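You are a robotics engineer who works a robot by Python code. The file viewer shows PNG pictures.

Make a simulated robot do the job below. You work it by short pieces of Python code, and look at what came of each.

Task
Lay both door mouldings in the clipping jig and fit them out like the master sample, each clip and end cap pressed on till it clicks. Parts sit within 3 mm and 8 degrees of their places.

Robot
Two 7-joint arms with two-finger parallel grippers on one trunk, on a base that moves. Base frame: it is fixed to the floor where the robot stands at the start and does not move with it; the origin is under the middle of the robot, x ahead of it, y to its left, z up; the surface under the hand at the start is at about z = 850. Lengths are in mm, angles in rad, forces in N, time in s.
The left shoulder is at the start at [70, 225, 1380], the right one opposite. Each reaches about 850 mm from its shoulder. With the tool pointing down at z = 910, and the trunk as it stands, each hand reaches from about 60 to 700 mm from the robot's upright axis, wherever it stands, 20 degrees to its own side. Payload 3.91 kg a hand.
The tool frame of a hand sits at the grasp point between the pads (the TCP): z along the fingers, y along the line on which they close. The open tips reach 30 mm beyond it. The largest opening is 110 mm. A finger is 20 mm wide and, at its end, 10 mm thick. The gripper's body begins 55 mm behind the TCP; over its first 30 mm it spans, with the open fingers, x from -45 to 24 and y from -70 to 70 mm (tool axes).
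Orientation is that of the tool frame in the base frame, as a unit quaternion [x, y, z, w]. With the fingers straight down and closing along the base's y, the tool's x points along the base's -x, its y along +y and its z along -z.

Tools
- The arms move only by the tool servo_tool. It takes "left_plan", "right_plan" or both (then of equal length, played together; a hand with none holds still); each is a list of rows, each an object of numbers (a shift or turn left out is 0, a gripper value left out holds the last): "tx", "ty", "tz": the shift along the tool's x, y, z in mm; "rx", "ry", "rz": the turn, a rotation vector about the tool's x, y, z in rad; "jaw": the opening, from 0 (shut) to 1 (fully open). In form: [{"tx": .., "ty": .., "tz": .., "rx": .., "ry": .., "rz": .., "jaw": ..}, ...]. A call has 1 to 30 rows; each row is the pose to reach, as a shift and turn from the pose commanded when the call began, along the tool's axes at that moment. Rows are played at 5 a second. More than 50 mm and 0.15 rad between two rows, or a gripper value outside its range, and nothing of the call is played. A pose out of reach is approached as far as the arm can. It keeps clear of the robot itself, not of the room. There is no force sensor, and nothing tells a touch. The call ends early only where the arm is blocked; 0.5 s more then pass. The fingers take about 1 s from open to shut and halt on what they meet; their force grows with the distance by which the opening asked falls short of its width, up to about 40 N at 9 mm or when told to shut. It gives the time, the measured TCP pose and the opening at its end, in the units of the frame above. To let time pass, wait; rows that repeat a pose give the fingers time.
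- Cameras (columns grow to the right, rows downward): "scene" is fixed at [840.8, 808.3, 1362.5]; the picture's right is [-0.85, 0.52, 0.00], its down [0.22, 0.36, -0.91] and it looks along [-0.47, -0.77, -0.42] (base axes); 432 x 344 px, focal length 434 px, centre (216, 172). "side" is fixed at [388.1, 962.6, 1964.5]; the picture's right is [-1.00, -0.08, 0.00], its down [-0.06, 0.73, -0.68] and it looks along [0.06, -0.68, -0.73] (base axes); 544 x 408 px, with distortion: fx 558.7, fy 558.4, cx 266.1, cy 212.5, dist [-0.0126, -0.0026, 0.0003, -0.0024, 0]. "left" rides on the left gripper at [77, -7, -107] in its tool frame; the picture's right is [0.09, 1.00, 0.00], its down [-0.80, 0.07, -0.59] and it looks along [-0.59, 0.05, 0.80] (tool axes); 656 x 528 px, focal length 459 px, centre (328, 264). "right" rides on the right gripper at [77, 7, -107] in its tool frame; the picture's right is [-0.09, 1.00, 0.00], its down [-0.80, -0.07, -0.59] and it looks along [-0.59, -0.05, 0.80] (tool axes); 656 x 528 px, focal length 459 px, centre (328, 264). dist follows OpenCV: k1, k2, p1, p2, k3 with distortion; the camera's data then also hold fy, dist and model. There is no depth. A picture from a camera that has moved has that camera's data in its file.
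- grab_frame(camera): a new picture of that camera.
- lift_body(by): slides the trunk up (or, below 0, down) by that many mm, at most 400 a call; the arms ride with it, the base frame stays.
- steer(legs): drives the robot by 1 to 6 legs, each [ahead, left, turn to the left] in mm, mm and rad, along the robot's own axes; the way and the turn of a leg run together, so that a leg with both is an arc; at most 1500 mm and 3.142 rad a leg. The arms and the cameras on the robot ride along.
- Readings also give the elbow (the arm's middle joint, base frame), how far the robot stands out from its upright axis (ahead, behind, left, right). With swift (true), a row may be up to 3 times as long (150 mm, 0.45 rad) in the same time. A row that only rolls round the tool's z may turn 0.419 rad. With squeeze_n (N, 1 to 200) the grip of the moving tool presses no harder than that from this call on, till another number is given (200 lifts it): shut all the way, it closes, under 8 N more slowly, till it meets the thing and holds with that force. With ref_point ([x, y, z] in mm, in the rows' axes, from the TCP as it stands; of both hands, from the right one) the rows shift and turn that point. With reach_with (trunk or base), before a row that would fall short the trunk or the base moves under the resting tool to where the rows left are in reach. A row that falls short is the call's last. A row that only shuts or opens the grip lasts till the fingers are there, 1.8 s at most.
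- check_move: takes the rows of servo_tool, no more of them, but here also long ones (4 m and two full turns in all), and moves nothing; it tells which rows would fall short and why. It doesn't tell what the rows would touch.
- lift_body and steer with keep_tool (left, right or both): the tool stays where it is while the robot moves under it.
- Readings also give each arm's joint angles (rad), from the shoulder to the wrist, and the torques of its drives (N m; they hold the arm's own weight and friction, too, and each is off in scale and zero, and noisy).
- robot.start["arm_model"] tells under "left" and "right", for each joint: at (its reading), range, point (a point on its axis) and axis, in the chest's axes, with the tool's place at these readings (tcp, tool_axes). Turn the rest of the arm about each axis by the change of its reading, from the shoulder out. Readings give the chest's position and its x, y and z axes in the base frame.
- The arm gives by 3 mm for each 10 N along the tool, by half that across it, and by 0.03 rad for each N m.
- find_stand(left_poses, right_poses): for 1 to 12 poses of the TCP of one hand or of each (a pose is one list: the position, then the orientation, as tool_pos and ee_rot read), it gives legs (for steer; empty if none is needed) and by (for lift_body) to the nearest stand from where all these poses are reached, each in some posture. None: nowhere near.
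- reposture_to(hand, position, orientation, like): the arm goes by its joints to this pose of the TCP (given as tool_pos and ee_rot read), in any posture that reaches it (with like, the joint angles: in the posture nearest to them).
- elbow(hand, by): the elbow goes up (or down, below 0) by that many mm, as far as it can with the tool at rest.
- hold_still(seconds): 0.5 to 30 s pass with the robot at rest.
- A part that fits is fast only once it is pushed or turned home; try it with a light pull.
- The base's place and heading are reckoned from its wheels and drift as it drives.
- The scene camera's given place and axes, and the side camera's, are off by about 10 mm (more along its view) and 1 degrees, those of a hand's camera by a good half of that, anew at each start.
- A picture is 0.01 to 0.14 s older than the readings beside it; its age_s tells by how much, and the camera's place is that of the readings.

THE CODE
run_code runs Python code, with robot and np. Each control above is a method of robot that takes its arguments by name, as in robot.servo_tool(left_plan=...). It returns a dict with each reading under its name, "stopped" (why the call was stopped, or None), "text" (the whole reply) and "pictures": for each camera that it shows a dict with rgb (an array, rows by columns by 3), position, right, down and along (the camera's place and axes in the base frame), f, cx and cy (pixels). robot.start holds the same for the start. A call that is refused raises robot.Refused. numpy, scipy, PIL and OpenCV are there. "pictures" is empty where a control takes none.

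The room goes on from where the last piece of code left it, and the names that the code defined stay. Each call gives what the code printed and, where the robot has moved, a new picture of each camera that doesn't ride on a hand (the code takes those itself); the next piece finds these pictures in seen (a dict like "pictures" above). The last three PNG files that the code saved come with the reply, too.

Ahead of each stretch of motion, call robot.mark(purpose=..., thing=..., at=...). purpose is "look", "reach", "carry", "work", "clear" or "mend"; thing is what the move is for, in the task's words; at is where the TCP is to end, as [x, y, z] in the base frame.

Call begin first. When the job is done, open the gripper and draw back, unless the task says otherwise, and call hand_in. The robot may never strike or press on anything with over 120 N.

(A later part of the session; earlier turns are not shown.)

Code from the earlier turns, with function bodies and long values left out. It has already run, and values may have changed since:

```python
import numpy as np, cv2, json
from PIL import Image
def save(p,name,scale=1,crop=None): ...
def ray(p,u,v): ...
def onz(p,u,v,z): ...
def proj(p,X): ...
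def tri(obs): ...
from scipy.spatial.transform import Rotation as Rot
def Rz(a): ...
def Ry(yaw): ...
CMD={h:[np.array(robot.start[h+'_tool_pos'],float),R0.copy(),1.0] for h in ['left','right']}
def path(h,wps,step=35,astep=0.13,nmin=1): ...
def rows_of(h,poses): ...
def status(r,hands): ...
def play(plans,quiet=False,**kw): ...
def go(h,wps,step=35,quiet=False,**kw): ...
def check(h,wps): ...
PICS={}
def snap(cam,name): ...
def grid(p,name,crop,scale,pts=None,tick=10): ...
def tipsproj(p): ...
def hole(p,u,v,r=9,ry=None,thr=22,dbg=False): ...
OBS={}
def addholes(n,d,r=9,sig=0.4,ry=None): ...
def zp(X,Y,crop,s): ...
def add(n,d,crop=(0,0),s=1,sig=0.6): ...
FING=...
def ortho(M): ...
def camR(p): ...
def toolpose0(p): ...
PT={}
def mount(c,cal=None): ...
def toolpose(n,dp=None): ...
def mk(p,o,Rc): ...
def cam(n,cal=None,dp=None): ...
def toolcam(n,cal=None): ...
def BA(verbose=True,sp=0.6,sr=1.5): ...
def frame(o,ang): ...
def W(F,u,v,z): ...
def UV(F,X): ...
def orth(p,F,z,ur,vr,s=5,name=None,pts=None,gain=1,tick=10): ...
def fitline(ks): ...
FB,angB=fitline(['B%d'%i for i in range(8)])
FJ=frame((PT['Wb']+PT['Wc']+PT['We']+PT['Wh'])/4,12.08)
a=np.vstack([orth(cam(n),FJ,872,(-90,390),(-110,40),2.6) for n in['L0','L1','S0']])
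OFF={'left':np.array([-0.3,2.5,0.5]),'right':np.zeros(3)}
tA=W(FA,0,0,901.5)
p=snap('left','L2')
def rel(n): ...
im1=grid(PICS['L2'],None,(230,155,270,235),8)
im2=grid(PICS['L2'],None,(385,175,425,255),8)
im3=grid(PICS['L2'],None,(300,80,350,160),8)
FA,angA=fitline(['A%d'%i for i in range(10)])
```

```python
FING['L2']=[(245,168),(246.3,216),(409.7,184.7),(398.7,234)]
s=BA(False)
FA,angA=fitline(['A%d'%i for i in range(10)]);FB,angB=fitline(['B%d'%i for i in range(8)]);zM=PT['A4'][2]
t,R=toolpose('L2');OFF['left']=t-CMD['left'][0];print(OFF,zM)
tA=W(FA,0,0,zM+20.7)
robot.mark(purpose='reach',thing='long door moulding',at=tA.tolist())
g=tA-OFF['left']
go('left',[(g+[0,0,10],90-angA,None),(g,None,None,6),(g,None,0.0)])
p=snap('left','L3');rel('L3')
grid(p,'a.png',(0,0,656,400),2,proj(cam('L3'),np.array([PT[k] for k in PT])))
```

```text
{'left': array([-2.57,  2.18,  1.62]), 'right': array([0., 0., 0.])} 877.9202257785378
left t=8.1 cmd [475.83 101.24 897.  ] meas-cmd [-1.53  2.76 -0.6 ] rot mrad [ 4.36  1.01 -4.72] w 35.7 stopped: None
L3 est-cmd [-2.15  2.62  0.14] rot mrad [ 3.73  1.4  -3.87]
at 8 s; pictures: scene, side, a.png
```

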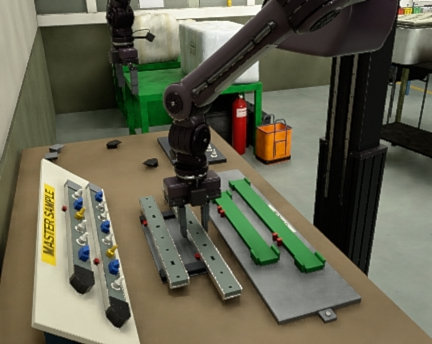

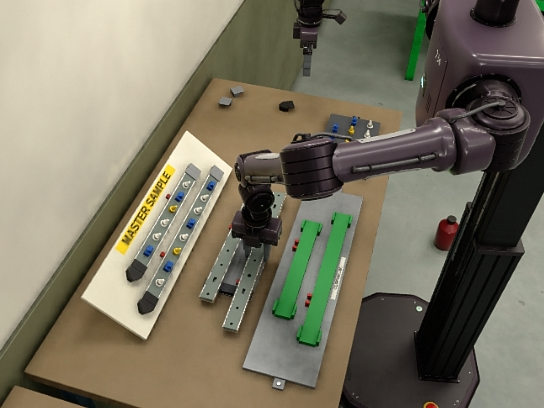

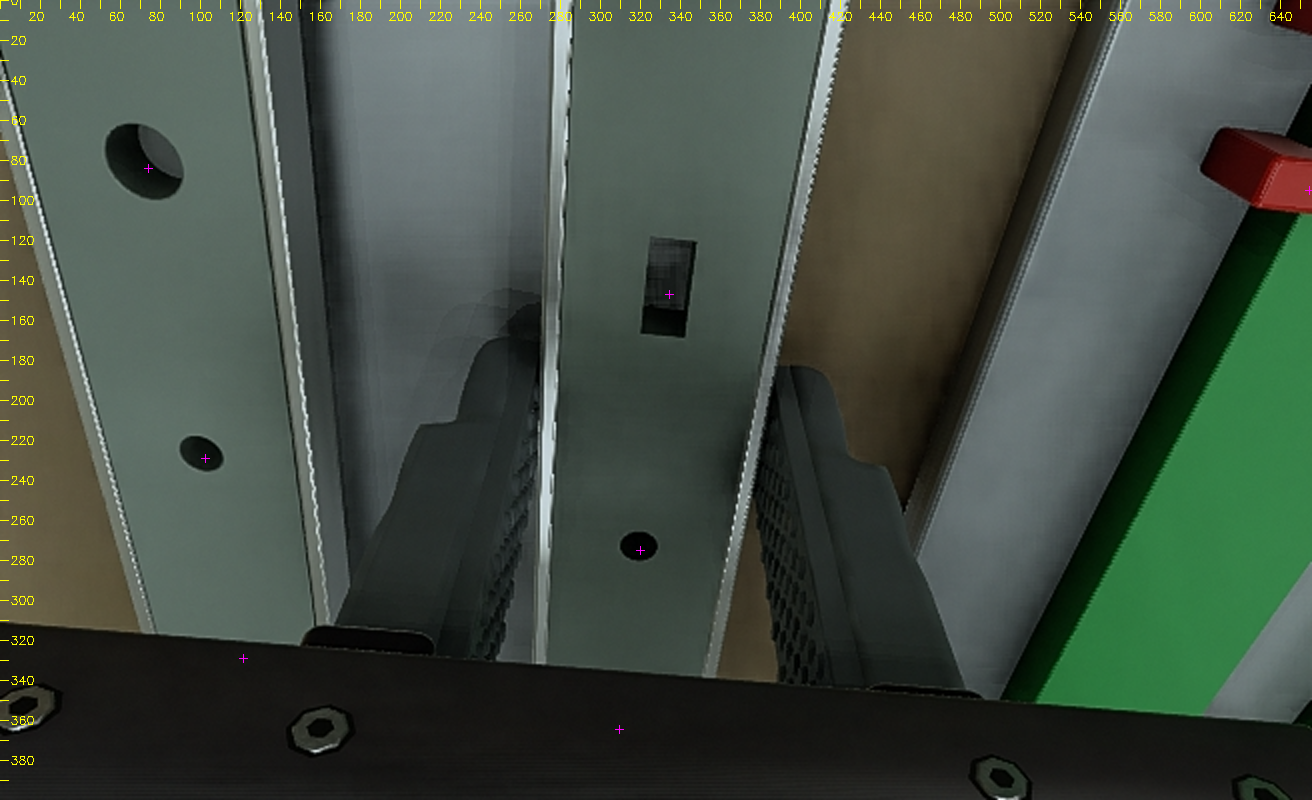

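```python
def ell(p,u,v,ru,rv,thr=12):
    return hole(p,u,v,ru,rv,thr)
add('L3',dict(B3=(144.5,161.5),B4=(202,453.5)),(0,0),2,0.5)
addholes('L3',dict(B4=(100.7,226.5),A5=(319.2,272.7)),r=15,ry=13)
def quadc(q):
    q=np.array(q,float);h=np.c_[q,np.ones(4)];x=np.cross(np.cross(h[0],h[2]),np.cross(h[1],h[3]));return x[:2]/x[2]
im=grid(PICS['L3'],'a.png',(305,105,365,180),10)
OBS['L2','A4']=tuple(quadc([zp(769-640,126,(300,80),8),zp(928-640,135,(300,80),8),zp(889-640,470,(300,80),8),zp(738-640,455,(300,80),8)]))+(.4,)
print(OBS['L2','A4'])
OBS['L3','A4']=tuple(quadc([zp(*q,(0,0),2) for q in[(650,237),(697,241),(685,337),(640,333)]]))+(.8,)
OBS['L3','A5']=OBS['L3','A5'][:2]+(.8,)
s=BA();rel('L3')
FA,angA=fitline(['A%d'%i for i in range(10)]);FB,angB=fitline(['B%d'%i for i in range(8)]);zM=PT['A4'][2]
def jig():
    global FJ,angJ
    d=(PT['Wi']+PT['Wj']+PT['Wk']+PT['Wl'])/4-(PT['Wa']+PT['Wb']+PT['We']+PT['Wf']+PT['Wc']+PT['Wd']+PT['Wg']+PT['Wh'])/8
    angJ=np.degrees(np.arctan2(d[0],d[1]))
    FJ=frame((PT['Wa']+PT['Wb']+PT['We']+PT['Wf']+PT['Wc']+PT['Wd']+PT['Wg']+PT['Wh'])/8,angJ)
    for k in PT:
        if k[0] in 'FWs': print(k,UV(FJ,PT[k]))
    print(angJ,FJ[0])
jig();print(zM,UV(FA,toolpose('L3')[0]),[UV(FA,PT['A%d'%i])[0].round(2) for i in range(10)],[UV(FB,PT['B%d'%i])[0].round(2) for i in range(8)])
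zN=PT['Wa'][2]-8
a=np.vstack([orth(cam(n),FJ,zN,(-40,280),(-110,40),4) for n in['L0','L1']]);Image.fromarray(a).save('c.png')
a=np.vstack([orth(cam(n),FA,zM-6,(60,120),(5,35),14,tick=5) for n in['L1','L2','S0','C0']]);Image.fromarray(a).save('b.png')
```

```text
L3 B4 [100.25 226.31] [-0.45 -0.19]
L3 A5 [318.96 272.62] [-0.24 -0.08]
(np.float64(323.2901407093292), np.float64(117.10673670007711), 0.4)
C0 rms 0.10 {} None
L0 rms 0.20 {} [-0.21  0.33 -0.04  0.58 -0.09 -0.19]
L1 rms 0.20 {} [ 0.38 -0.66 -0.22 -0.66 -0.19  0.01]
L2 rms 0.11 {} [-0.05 -0.23  0.25  0.02 -0.21 -0.12]
L3 rms 0.17 {} [-0.09  0.51  0.01  0.14  0.06  0.27]
S0 rms 0.17 {} None
fing L0 [-0.39 -1.35  0.18  2.02  0.65 -1.16 -0.26  1.74]
fing L1 [ 0.41 -0.98  0.88  2.3  -0.02 -1.22 -0.97  1.21]
fing R0 [-0.14 -0.67  0.58  0.94  0.09 -1.54 -0.56  1.36]
fing L2 [ 1.52 -0.94  0.4   4.22 -1.03 -1.74 -1.81 -0.03]
left [ -1.09   0.99   0.8   -6.91   3.94 -16.97] sd [0.34 0.38 0.36 1.92 2.18 2.44]
right [ 0.3  -2.72  2.85 -2.83 -0.79 -5.18] sd [1.16 1.44 0.78 8.38 8.18 3.61]
side [-2.12 -0.04 -7.99  0.37  3.87 -2.66] sd [8.34 4.89 9.51 5.88 5.72 5.59]
scene [ -4.13   5.06  10.62   8.19 -10.44  14.74] sd [5.18 3.36 5.76 4.72 4.73 6.05]
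L3 est-cmd [-2.24  3.13  0.15] rot mrad [ 3.87  1.45 -3.61]
FS1 [ 60.09  23.66 876.63]
FS2 [ 80.11  23.53 876.65]
Wa [-14.59  25.65 878.36]
Wb [-15.09  19.71 878.37]
Wc [ 14.74  19.17 878.37]
Wd [ 15.01  25.05 878.38]
We [-15.11 -19.57 878.4 ]
Wf [-14.75 -24.94 878.39]
Wg [ 14.71 -25.21 878.38]
Wh [ 15.09 -19.86 878.39]
spot [ 25.43  44.24 860.05]
FL1 [210.02 -46.35 876.64]
FL2 [230.15 -46.26 876.64]
Wi [245.26  25.01 878.37]
Wj [244.4   19.78 878.38]
Wk [245.37 -19.8  878.37]
Wl [244.9  -25.   878.38]
12.118848082140994 [342.08  -0.18   0.  ]
877.9237512509344 [  1.36  -0.   897.15] [np.float64(-207.89), np.float64(-164.88), np.float64(-118.09), np.float64(-70.79), np.float64(-23.71), np.float64(23.42), np.float64(70.55), np.float64(117.3), np.float64(164.82), np.float64(207.89)] [np.float64(-157.96), np.float64(-115.08), np.float64(-69.23), np.float64(-23.15), np.float64(22.67), np.float64(68.62), np.float64(114.35), np.float64(157.96)]
at 8 s; pictures: a.png, c.png, b.png
```

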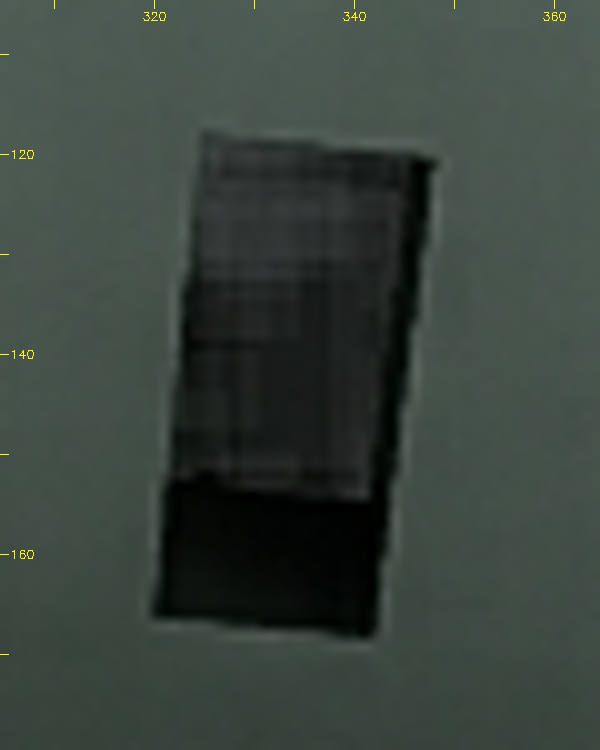

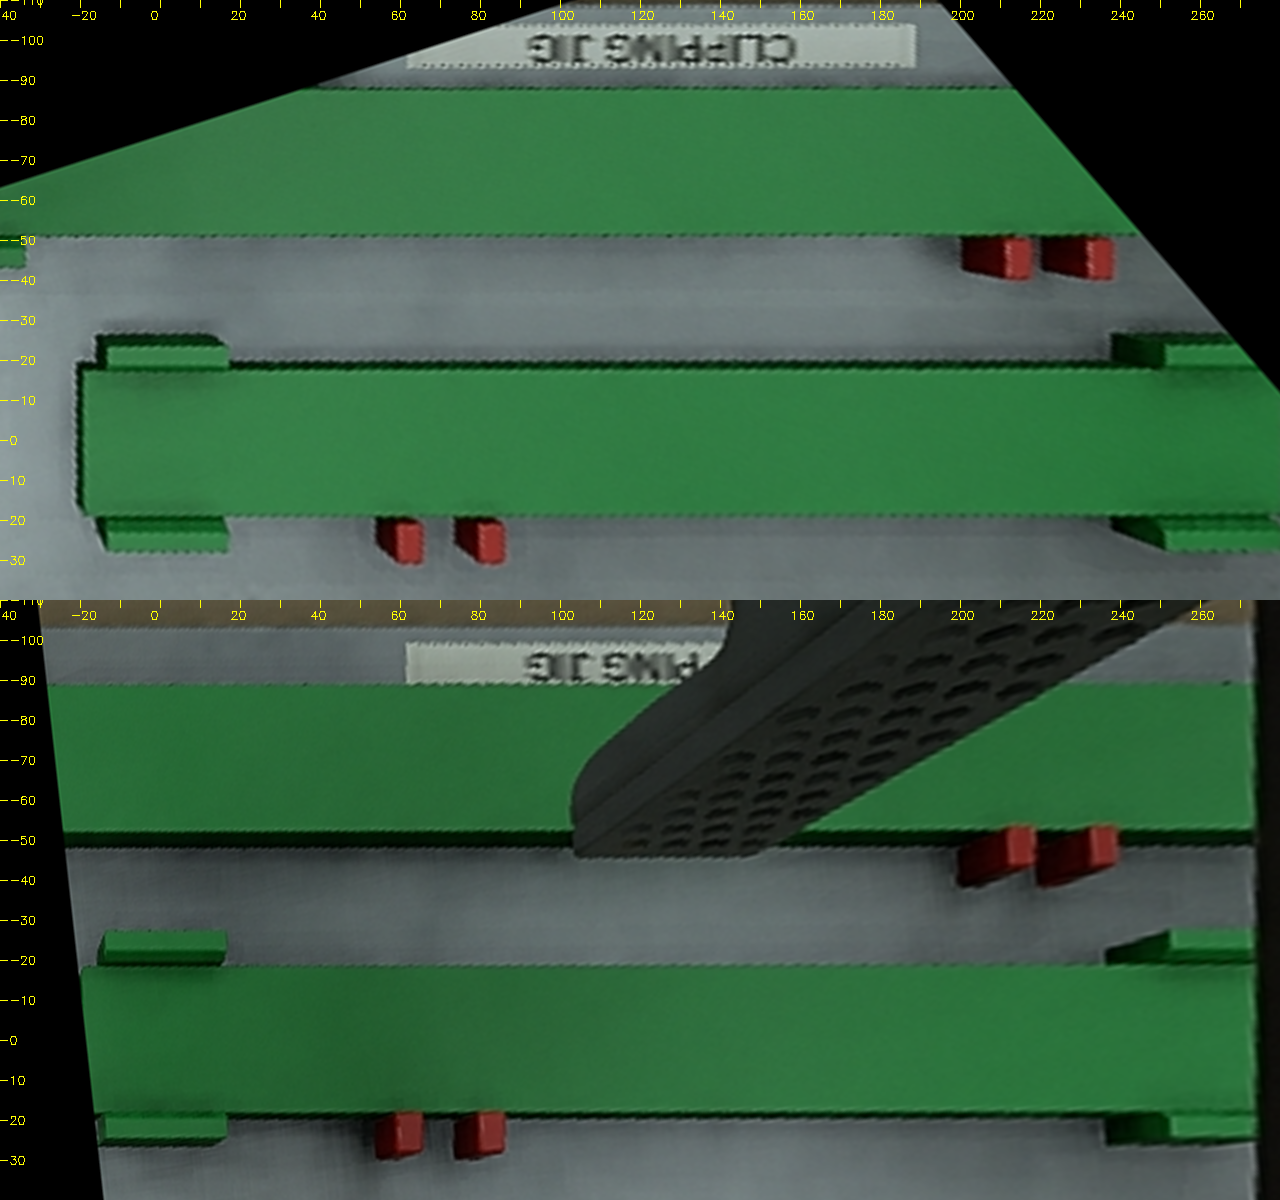

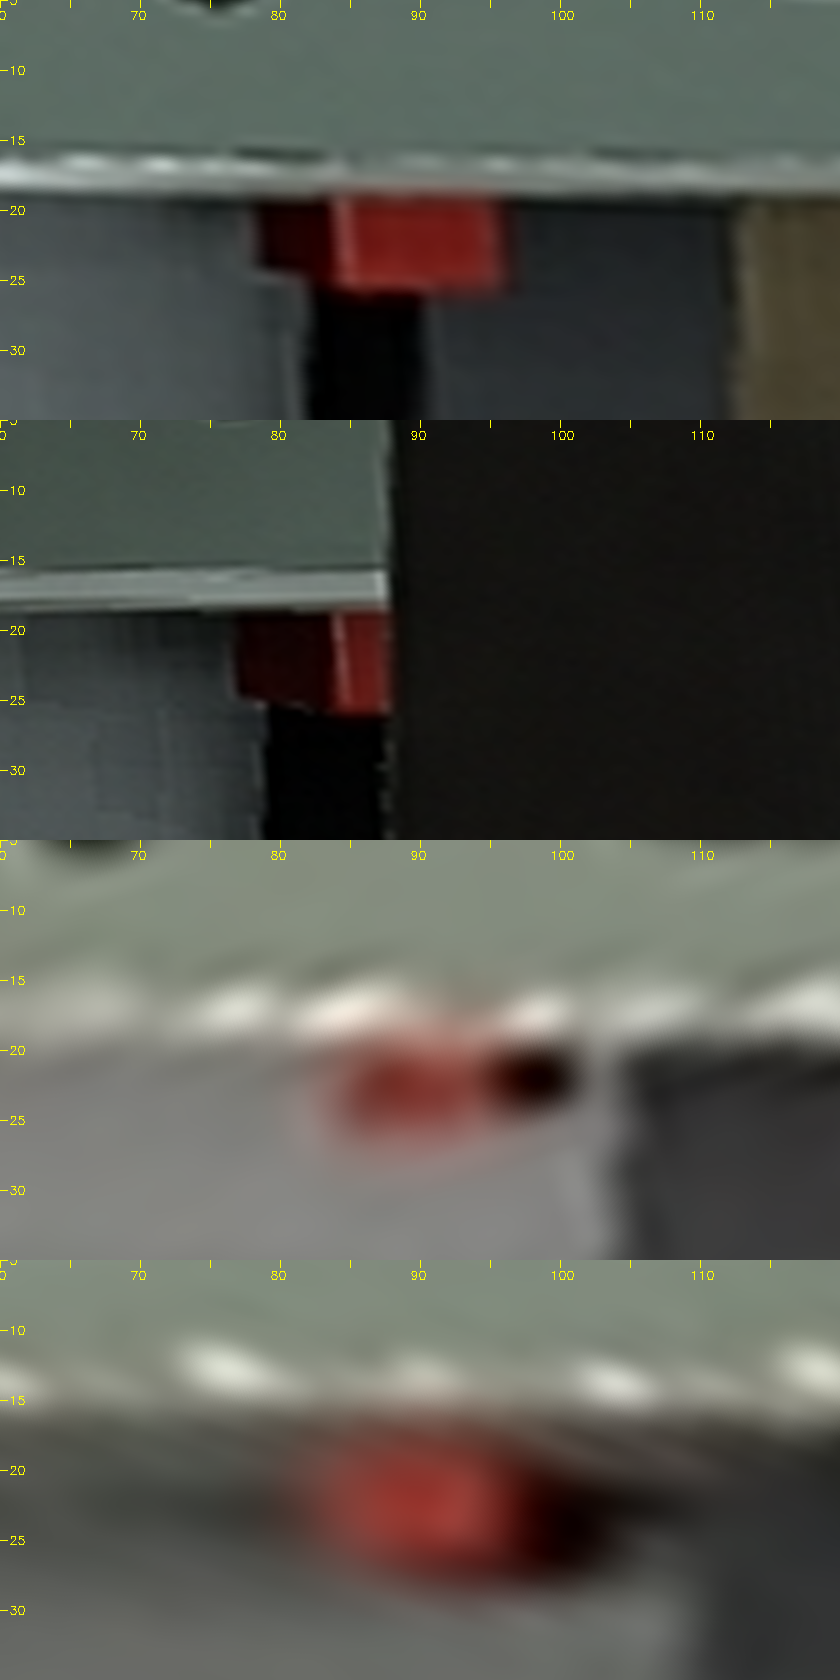

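```python
tJ=W(FJ,131.3,-70,901.5)
robot.mark(purpose='carry',thing='long door moulding',at=tJ.tolist())
c0=CMD['left'][0].copy();o=np.array([-0.5,2.5,0.8]);g=tJ-o
go('left',[(c0+[0,0,8],None,None,8),(c0+[-6,1,30],None,None,25),(c0*0.8+g*0.2+[0,0,42],None,None,30),(c0*0.15+g*0.85+[0,0,40],90-angJ,None,32),(g+[0,0,28],None,None,20),(g+[0,0,14],None,None,10)])
p=snap('left','L4');snap('side','S4');snap('scene','C4');rel('L4')
grid(p,'a.png',(0,0,656,400),2,proj(cam('L4'),np.array([PT[k] for k in PT])))
print(UV(FJ,toolpose('L4')[0]))
```

```text
left t=10.9 cmd [301.71 140.39 914.7 ] meas-cmd [-1.81  3.01  2.5 ] rot mrad [0.9  8.44 3.31] w 35.7 stopped: None
L4 est-cmd [-2.11  2.62  2.09] rot mrad [0.34 6.14 2.35]
[131.08 -71.6  916.79]
at 11 s; pictures: scene, side, a.png
```

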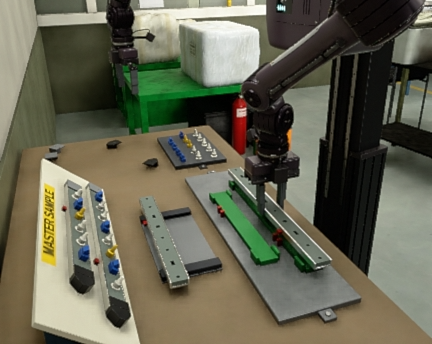

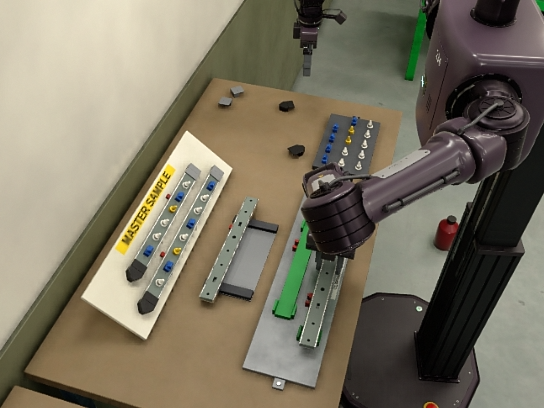

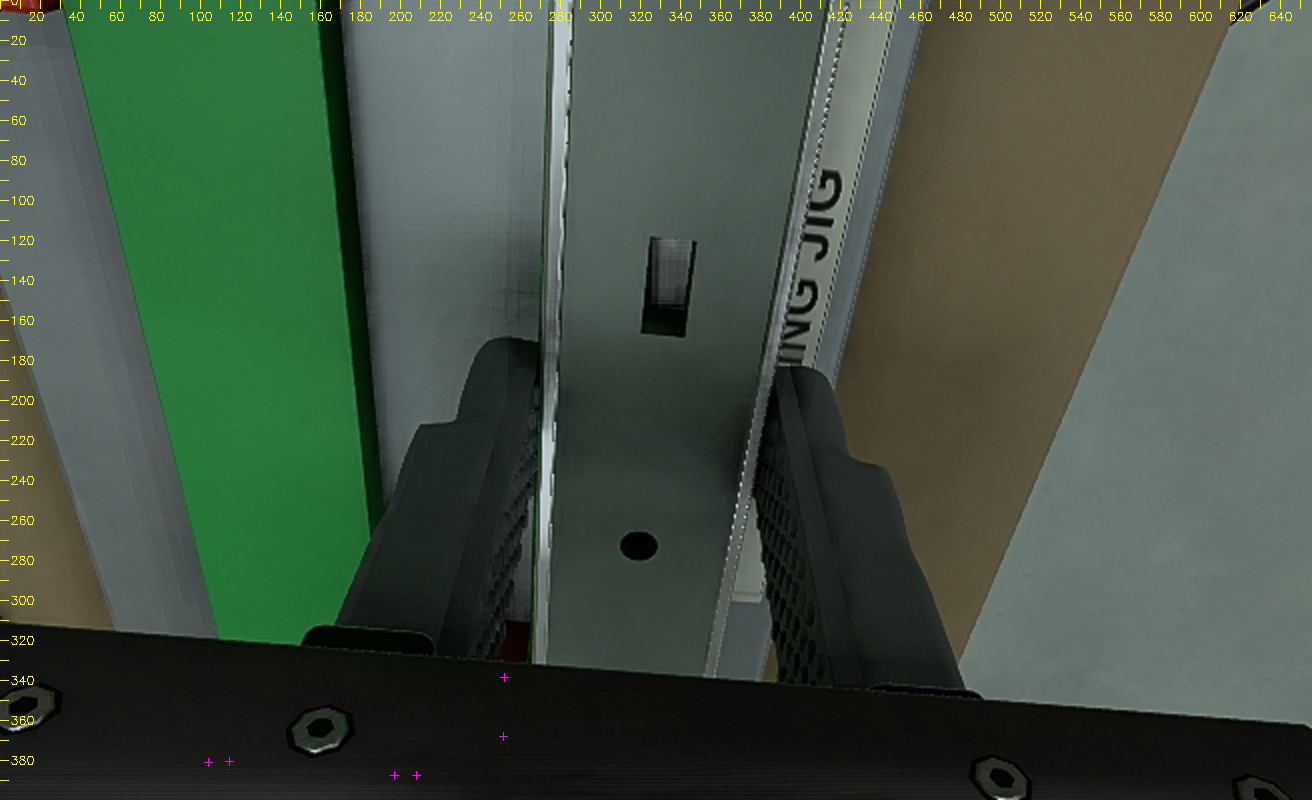

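```python
def edge(p,F,z,ur,v0,w=2.5,ch=None,n=12):
    # v of the strongest edge near v0 along u, fitted by a line
    s=12;im=orth(p,F,z,ur,(v0-w,v0+w),s,tick=0).astype(float)
    us=ur[0]+np.arange(im.shape[1])/s;out=[]
    for ii in np.array_split(np.arange(im.shape[1]),n):
        pr=im[:,ii].mean(1);g=np.linalg.norm(np.diff(pr,axis=0),axis=1) if ch is None else np.abs(np.diff(pr@ch))
        g=np.convolve(g,np.ones(3)/3,'same');k=g.argmax();a,b=max(k-4,0),min(k+5,len(g))
        out.append((us[ii].mean(),v0-w+((np.arange(a,b)*g[a:b]).sum()/g[a:b].sum()+.5)/s))
    out=np.array(out);c=np.polyfit(out[:,0]-np.mean(ur),out[:,1],1)
    return round(c[1],2),round(c[0]*1000,1),round(np.std(out[:,1]-np.polyval(c,out[:,0]-np.mean(ur))),2)
G=np.array([-.5,1,-.5])
for n,ur in[('L0',(25,225)),('L1',(25,225)),('L4',(85,170))]:
    print(n,'short nest +v',edge(cam(n),FJ,870.3,ur,18.5,ch=G),'-v',edge(cam(n),FJ,870.3,ur,-18.5,ch=G))
zt=toolpose('L4')[0][2]-19.23
for n,F,z,uc,vc in[('L3',FA,zM,0,0),('L4',FJ,zt,130,-71.6)]:
    print(n,[edge(cam(n),F,z,(uc-55,uc-15),vc+d,w=1.0) for d in(15,-15)])
a=np.vstack([orth(cam(n),FJ,860,(60,230),(-125,-35),6,tick=5) for n in['L0','L4']]);Image.fromarray(a).save('a.png')
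orth(cam('L4'),FJ,zt,(70,200),(-100,-40),10,'b.png',tick=5)
pts=lambda n,z:proj(cam(n),np.array([W(FJ,130+u,-70,z) for u in[-208,-164.8,-117.7,-70.6,-23.5,23.5,70.6,117.7,164.8,208]]))
Image.fromarray(np.hstack([grid(PICS['S4'],None,(280,250,360,360),8,pts('S4',zt)),grid(PICS['C4'],None,(260,180,340,290),8,pts('C4',zt))])).save('c.png')
```

```text
L0 short nest +v (np.float64(19.01), np.float64(-2.8), np.float64(0.22)) -v (np.float64(-18.31), np.float64(-1.5), np.float64(0.03))
L1 short nest +v (np.float64(18.34), np.float64(0.6), np.float64(0.07)) -v (np.float64(-18.74), np.float64(-2.0), np.float64(0.05))
L4 short nest +v (np.float64(19.54), np.float64(0.8), np.float64(0.02)) -v (np.float64(-17.41), np.float64(0.7), np.float64(0.02))
L3 [(np.float64(15.12), np.float64(4.7), np.float64(0.07)), (np.float64(-15.6), np.float64(-1.7), np.float64(0.01))]
L4 [(np.float64(-56.37), np.float64(-2.0), np.float64(0.09)), (np.float64(-87.11), np.float64(-6.4), np.float64(0.02))]
at 11 s; pictures: a.png, b.png, c.png
```

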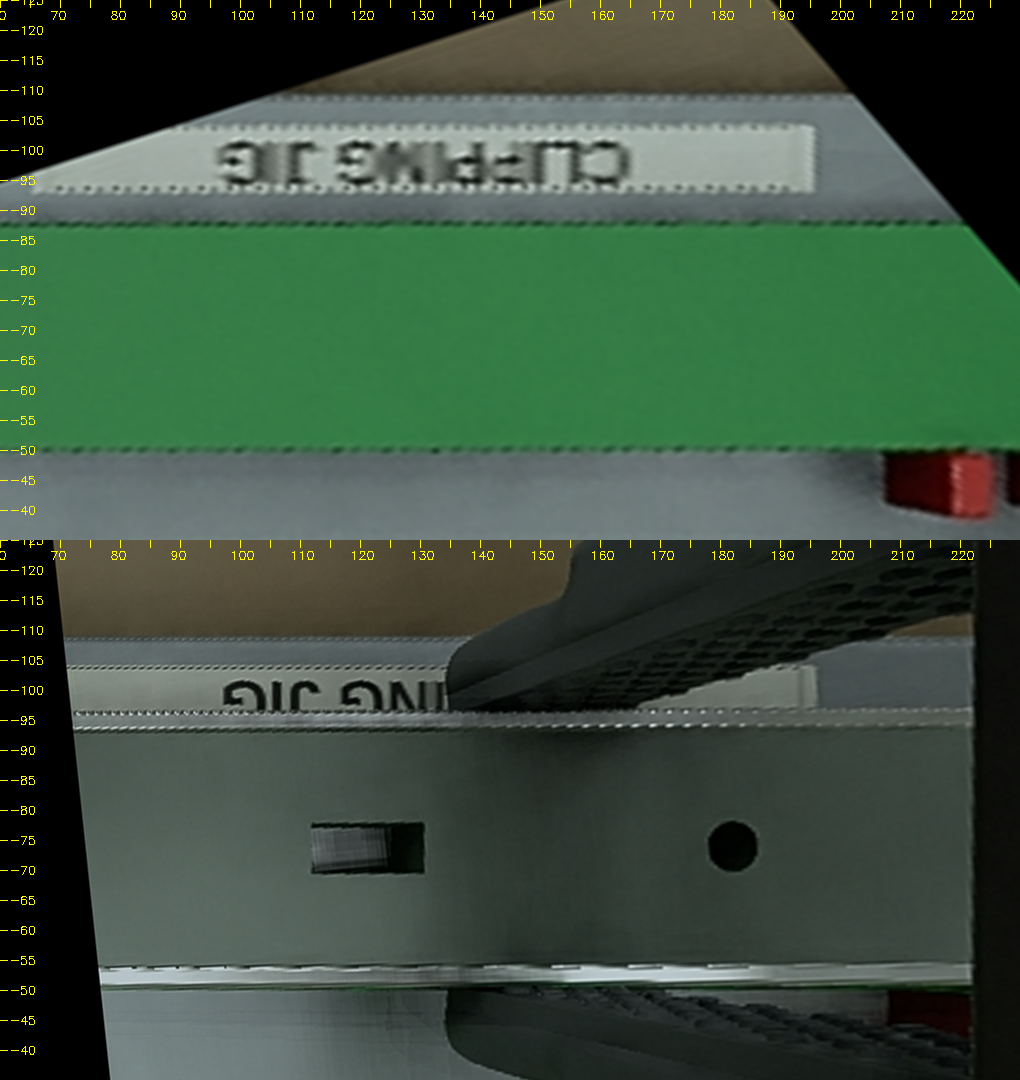

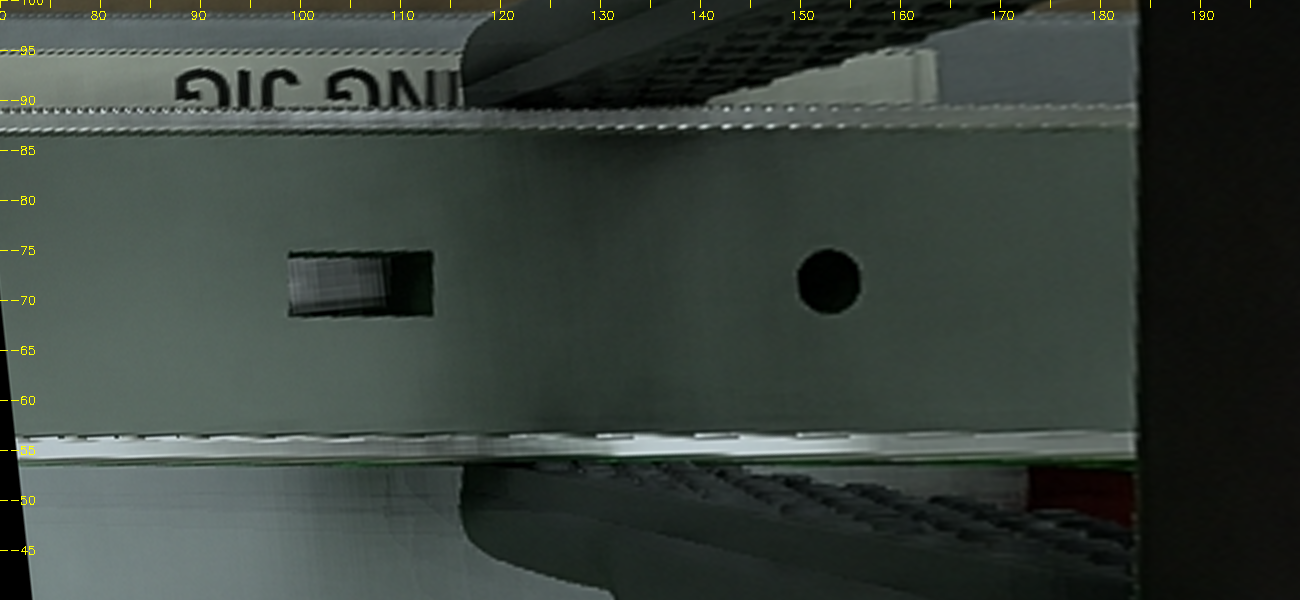

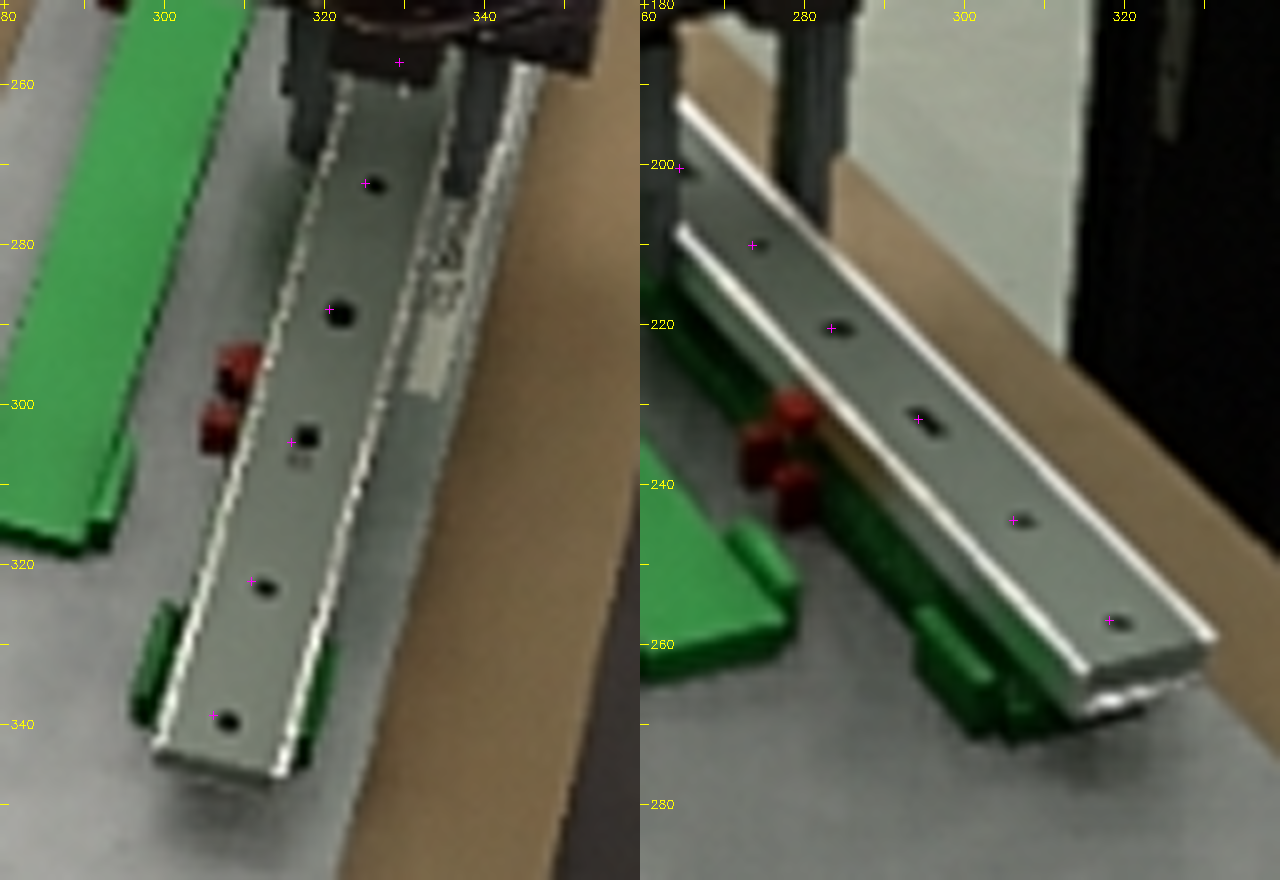

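```python
def holes3d(ns,guess,r=4):
    out={}
    for k,X in guess.items():
        ob=[]
        for n in ns:
            q=proj(cam(n),X);c=hole(PICS[n],q[0],q[1],r,r+(1 if n[0]=='S' else 0))
            if c is not None and np.linalg.norm(c-q)<2: ob.append((cam(n),c[0],c[1]))
        if len(ob)==len(ns): out[k]=tri(ob)[0] if len(ns)>1 else onz(*ob[0],X[2])
    return out
UA=np.array([-208,-164.8,-117.7,-70.6,-23.5,23.5,70.6,117.7,164.8,208]);UB=np.array([-158,-114.8,-68.9,-23,23,68.9,114.8,158])
for k,X in holes3d(['S4','C4'],{i:W(FJ,129+UA[i],-73,zt) for i in[5,6,8,9]}).items(): print(k,UV(FJ,X)-[130+UA[k],-70,0])
c=CMD['left'][0]+FJ[1]*1.0+FJ[2]*2.7
yawL=90-angJ-0.28
go('left',[(c+[0,0,-2],yawL,None),(c+[0,0,-5],None,None)])
snap('left','L5');snap('side','S5');snap('scene','C5');rel('L5');print(UV(FJ,toolpose('L5')[0]))
zt=toolpose('L5')[0][2]-19.23
for k,X in holes3d(['S5','C5'],{i:W(FJ,130+UA[i],-70,zt) for i in[5,6,8,9]}).items(): print(k,UV(FJ,X)-[130+UA[k],-70,0])
print('short nest +v',edge(cam('L5'),FJ,870.3,(85,170),18.5,ch=G),'-v',edge(cam('L5'),FJ,870.3,(85,170),-18.5,ch=G))
print([edge(cam('L5'),FJ,zt,(75,115),-70+d,w=1.5) for d in(15,-15)])
a=np.vstack([orth(cam(n),FJ,860,(60,230),(-125,-35),6,tick=5) for n in['L0','L5']]);Image.fromarray(a).save('a.png')
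```

```text
6 [ -1.06  -3.22 895.65]
8 [ -0.92  -3.73 895.18]
9 [ -1.05  -3.9  894.88]
left t=11.6 cmd [304.56 140.8  909.7 ] meas-cmd [-1.76  2.9   0.5 ] rot mrad [ 0.61  5.62 -1.79] w 35.7 stopped: None
L5 est-cmd [-2.34  2.09  1.4 ] rot mrad [ 0.72  6.05 -1.09]
[131.51 -69.01 911.1 ]
6 [ -0.36   0.25 891.8 ]
8 [ -0.52   0.62 890.77]
9 [ -0.55   0.83 890.78]
short nest +v (np.float64(18.56), np.float64(-0.3), np.float64(0.02)) -v (np.float64(-18.04), np.float64(-0.0), np.float64(0.03))
[(np.float64(-54.09), np.float64(5.5), np.float64(0.08)), (np.float64(-84.81), np.float64(1.5), np.float64(0.02))]
at 12 s; pictures: scene, side, a.png
```

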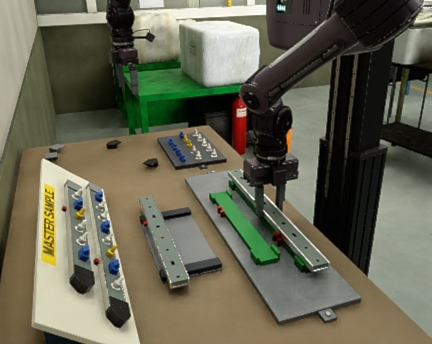

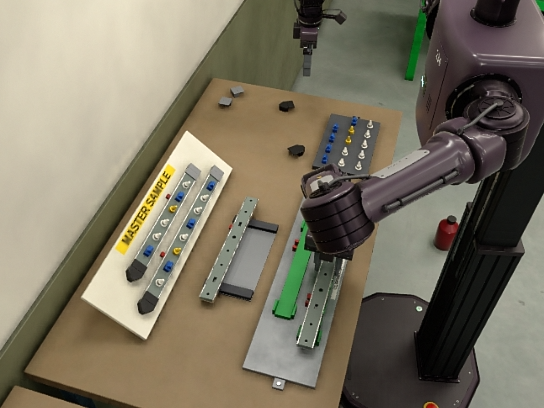

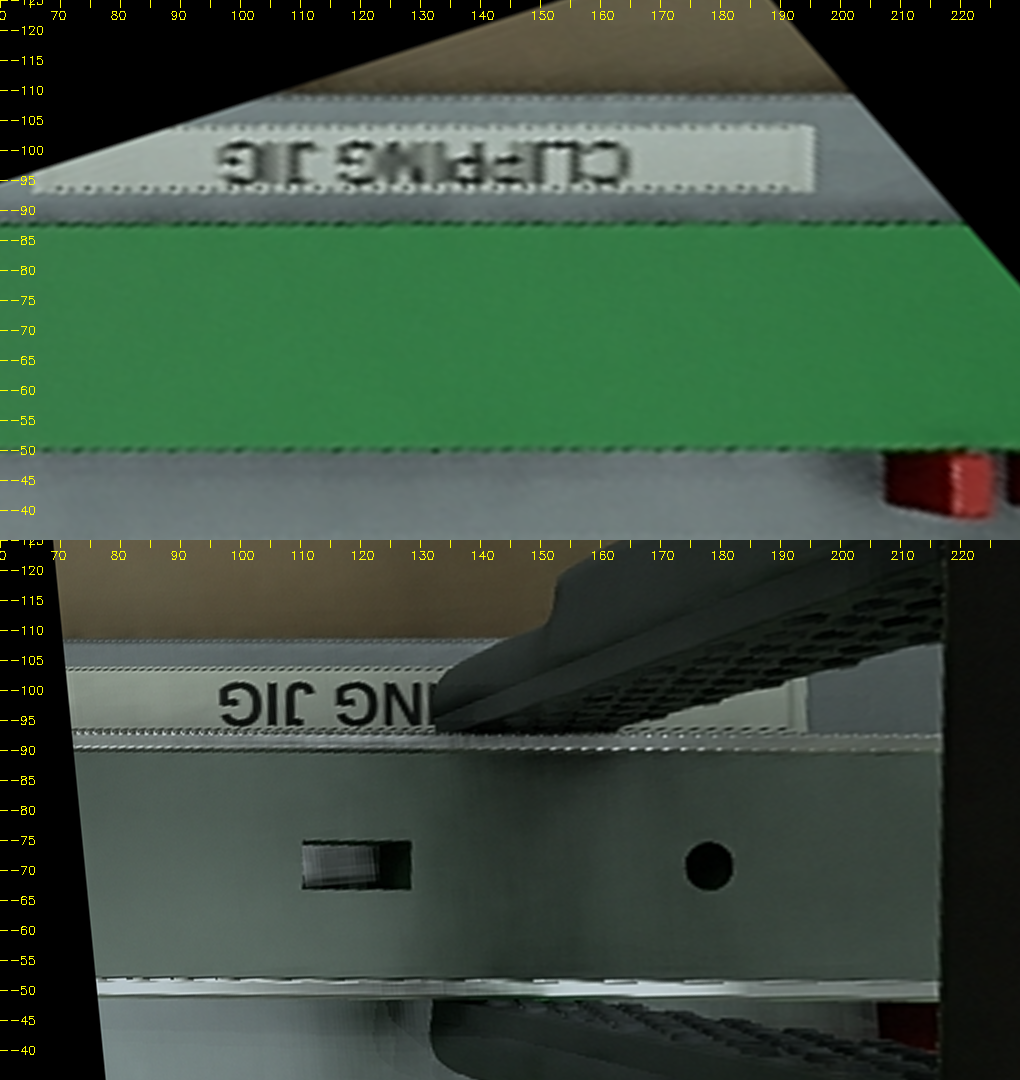

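```python
c=CMD['left'][0]-FJ[2]*0.2+FJ[1]*0.2
go('left',[(c+[0,0,-10.5],yawL+0.1,None,3.5)])
snap('left','L6');snap('side','S6');snap('scene','C6');rel('L6');print(UV(FJ,toolpose('L6')[0]))
for k,X in holes3d(['S6','C6'],{i:W(FJ,130+UA[i],-70,882.3) for i in[5,6,7,8,9]}).items(): print(k,UV(FJ,X)-[130+UA[k],-70,0])
Image.fromarray(np.hstack([grid(PICS['S6'],None,(280,250,360,360),8),grid(PICS['C6'],None,(260,180,340,290),8)])).save('c.png')
grid(PICS['L6'],'a.png',(0,0,656,400),2)
```

```text
left t=12.8 cmd [304.4  141.04 899.2 ] meas-cmd [-1.3   1.96  9.7 ] rot mrad [  4.41 -11.85  -3.54] w 35.8 stopped: None
L6 est-cmd [-1.94  1.35 10.02] rot mrad [  4.23 -11.98  -1.2 ]
[131.07 -68.66 909.22]
at 13 s; pictures: scene, side, c.png, a.png
```

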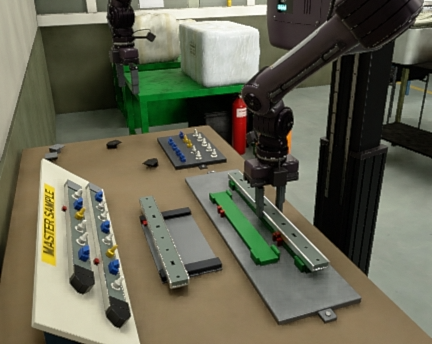

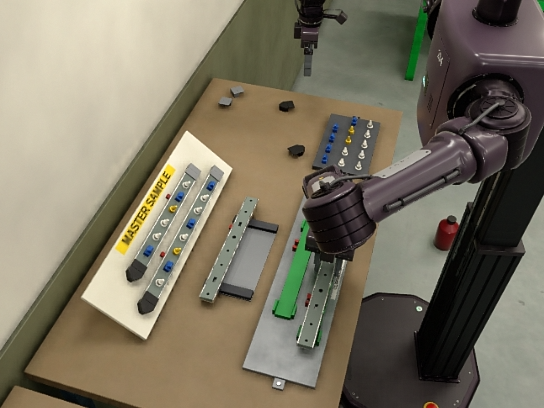

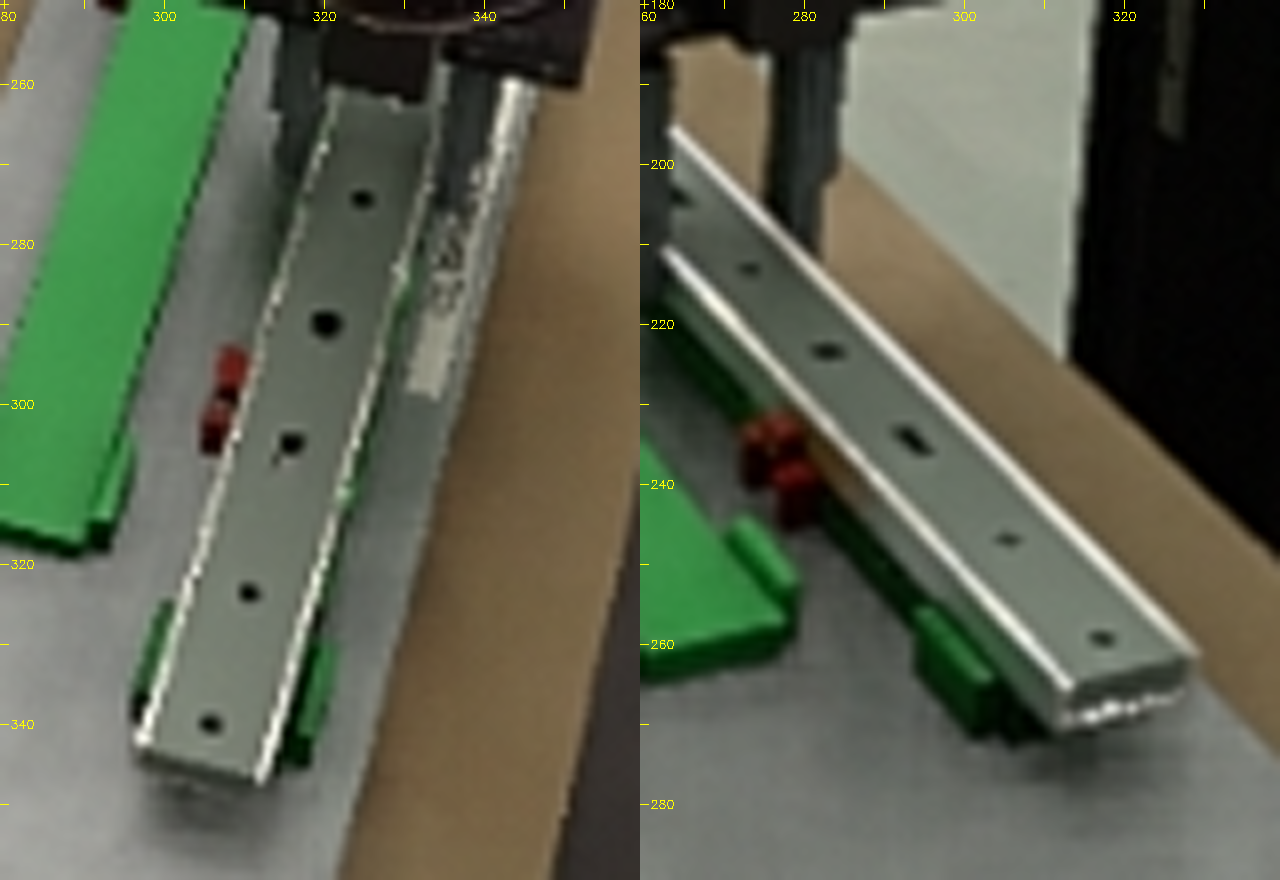

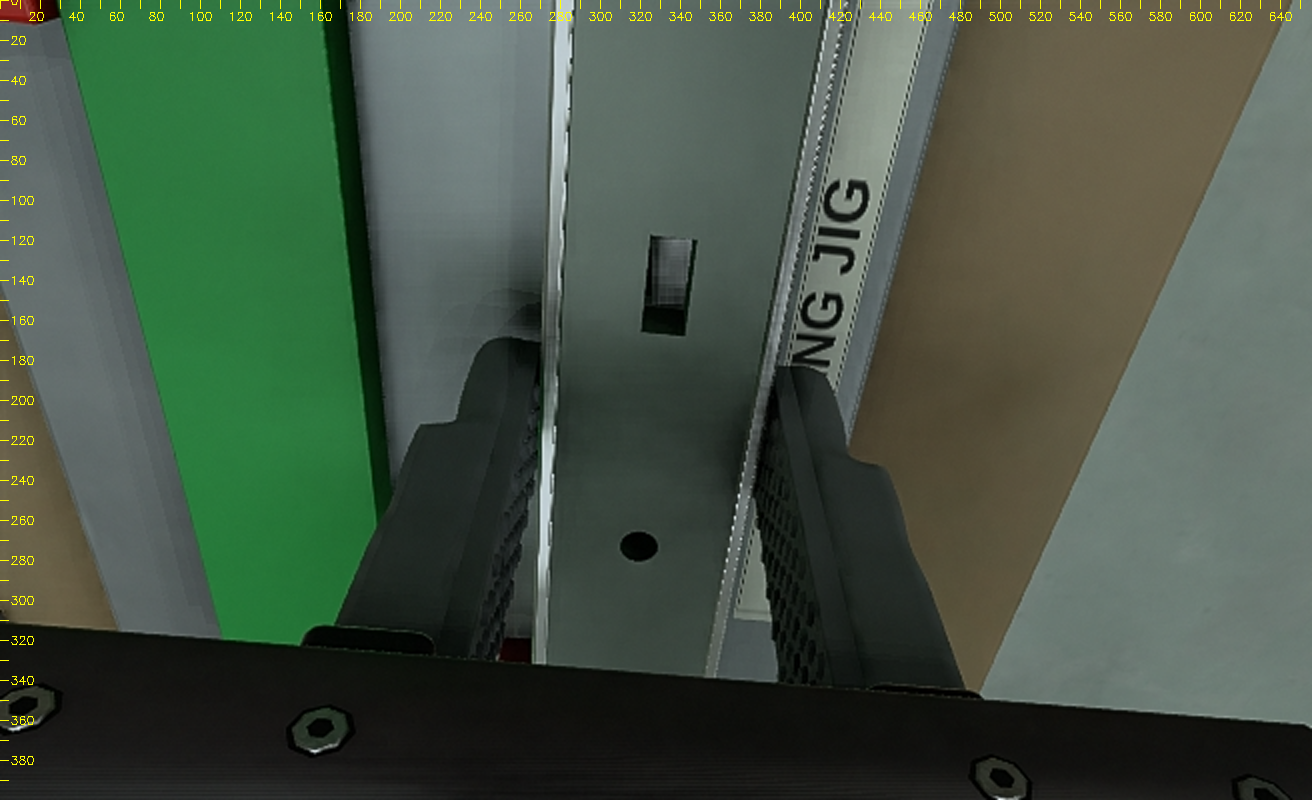

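```python
for k,X in holes3d(['S6','C6'],{i:W(FJ,130+UA[i],-69,890) for i in[5,6,7,8,9]}).items(): print(k,UV(FJ,X)-[130+UA[k],-70,0])
print('short nest +v',edge(cam('L6'),FJ,870.3,(85,170),18.5,ch=G),'-v',edge(cam('L6'),FJ,870.3,(85,170),-18.5,ch=G))
print([edge(cam('L6'),FJ,890,(75,115),-69+d,w=1.5) for d in(15,-15)])
for n,ur in[('L0',(50,200)),('L1',(-10,90))]:
    print(n,'long nest +v',edge(cam(n),FJ,870.3,ur,-70+18.5,ch=G),'-v',edge(cam(n),FJ,870.3,ur,-70-18.5,ch=G))
a=np.vstack([orth(cam(n),FJ,878.4,(-25,25),(-30,30),10,tick=5,gain=1.3) for n in['L0','L1']])
b=np.vstack([orth(cam(n),FJ,870.3,(-25,25),(-30,30),10,tick=5,gain=1.3) for n in['L0','L1']])
Image.fromarray(np.hstack([a,b])).save('a.png')
a=np.hstack([orth(cam(n),FJ,878.4,(280,365),(-105,-35),7,tick=5) for n in['S0','S6']])
b=np.hstack([orth(cam(n),FJ,878.4,(280,365),(-105,-35),7,tick=5) for n in['C0','C6']])
Image.fromarray(np.vstack([a,b])).save('b.png')
grid(PICS['C6'],'c.png',(205,150,285,220),10)
```

```text
6 [ -0.26   0.31 890.2 ]
7 [ -3.81  -0.14 889.75]
8 [ -0.33   0.42 891.54]
9 [ -0.52   0.64 892.15]
short nest +v (np.float64(19.86), np.float64(0.1), np.float64(0.02)) -v (np.float64(-17.07), np.float64(0.5), np.float64(0.03))
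[(np.float64(-53.42), np.float64(10.5), np.float64(0.06)), (np.float64(-83.95), np.float64(-3.0), np.float64(0.02))]
L0 long nest +v (np.float64(-51.24), np.float64(-1.7), np.float64(0.05)) -v (np.float64(-88.12), np.float64(-2.2), np.float64(0.05))
L1 long nest +v (np.float64(-51.95), np.float64(-1.5), np.float64(0.02)) -v (np.float64(-88.98), np.float64(-1.3), np.float64(0.05))
at 13 s; pictures: a.png, b.png, c.png
```

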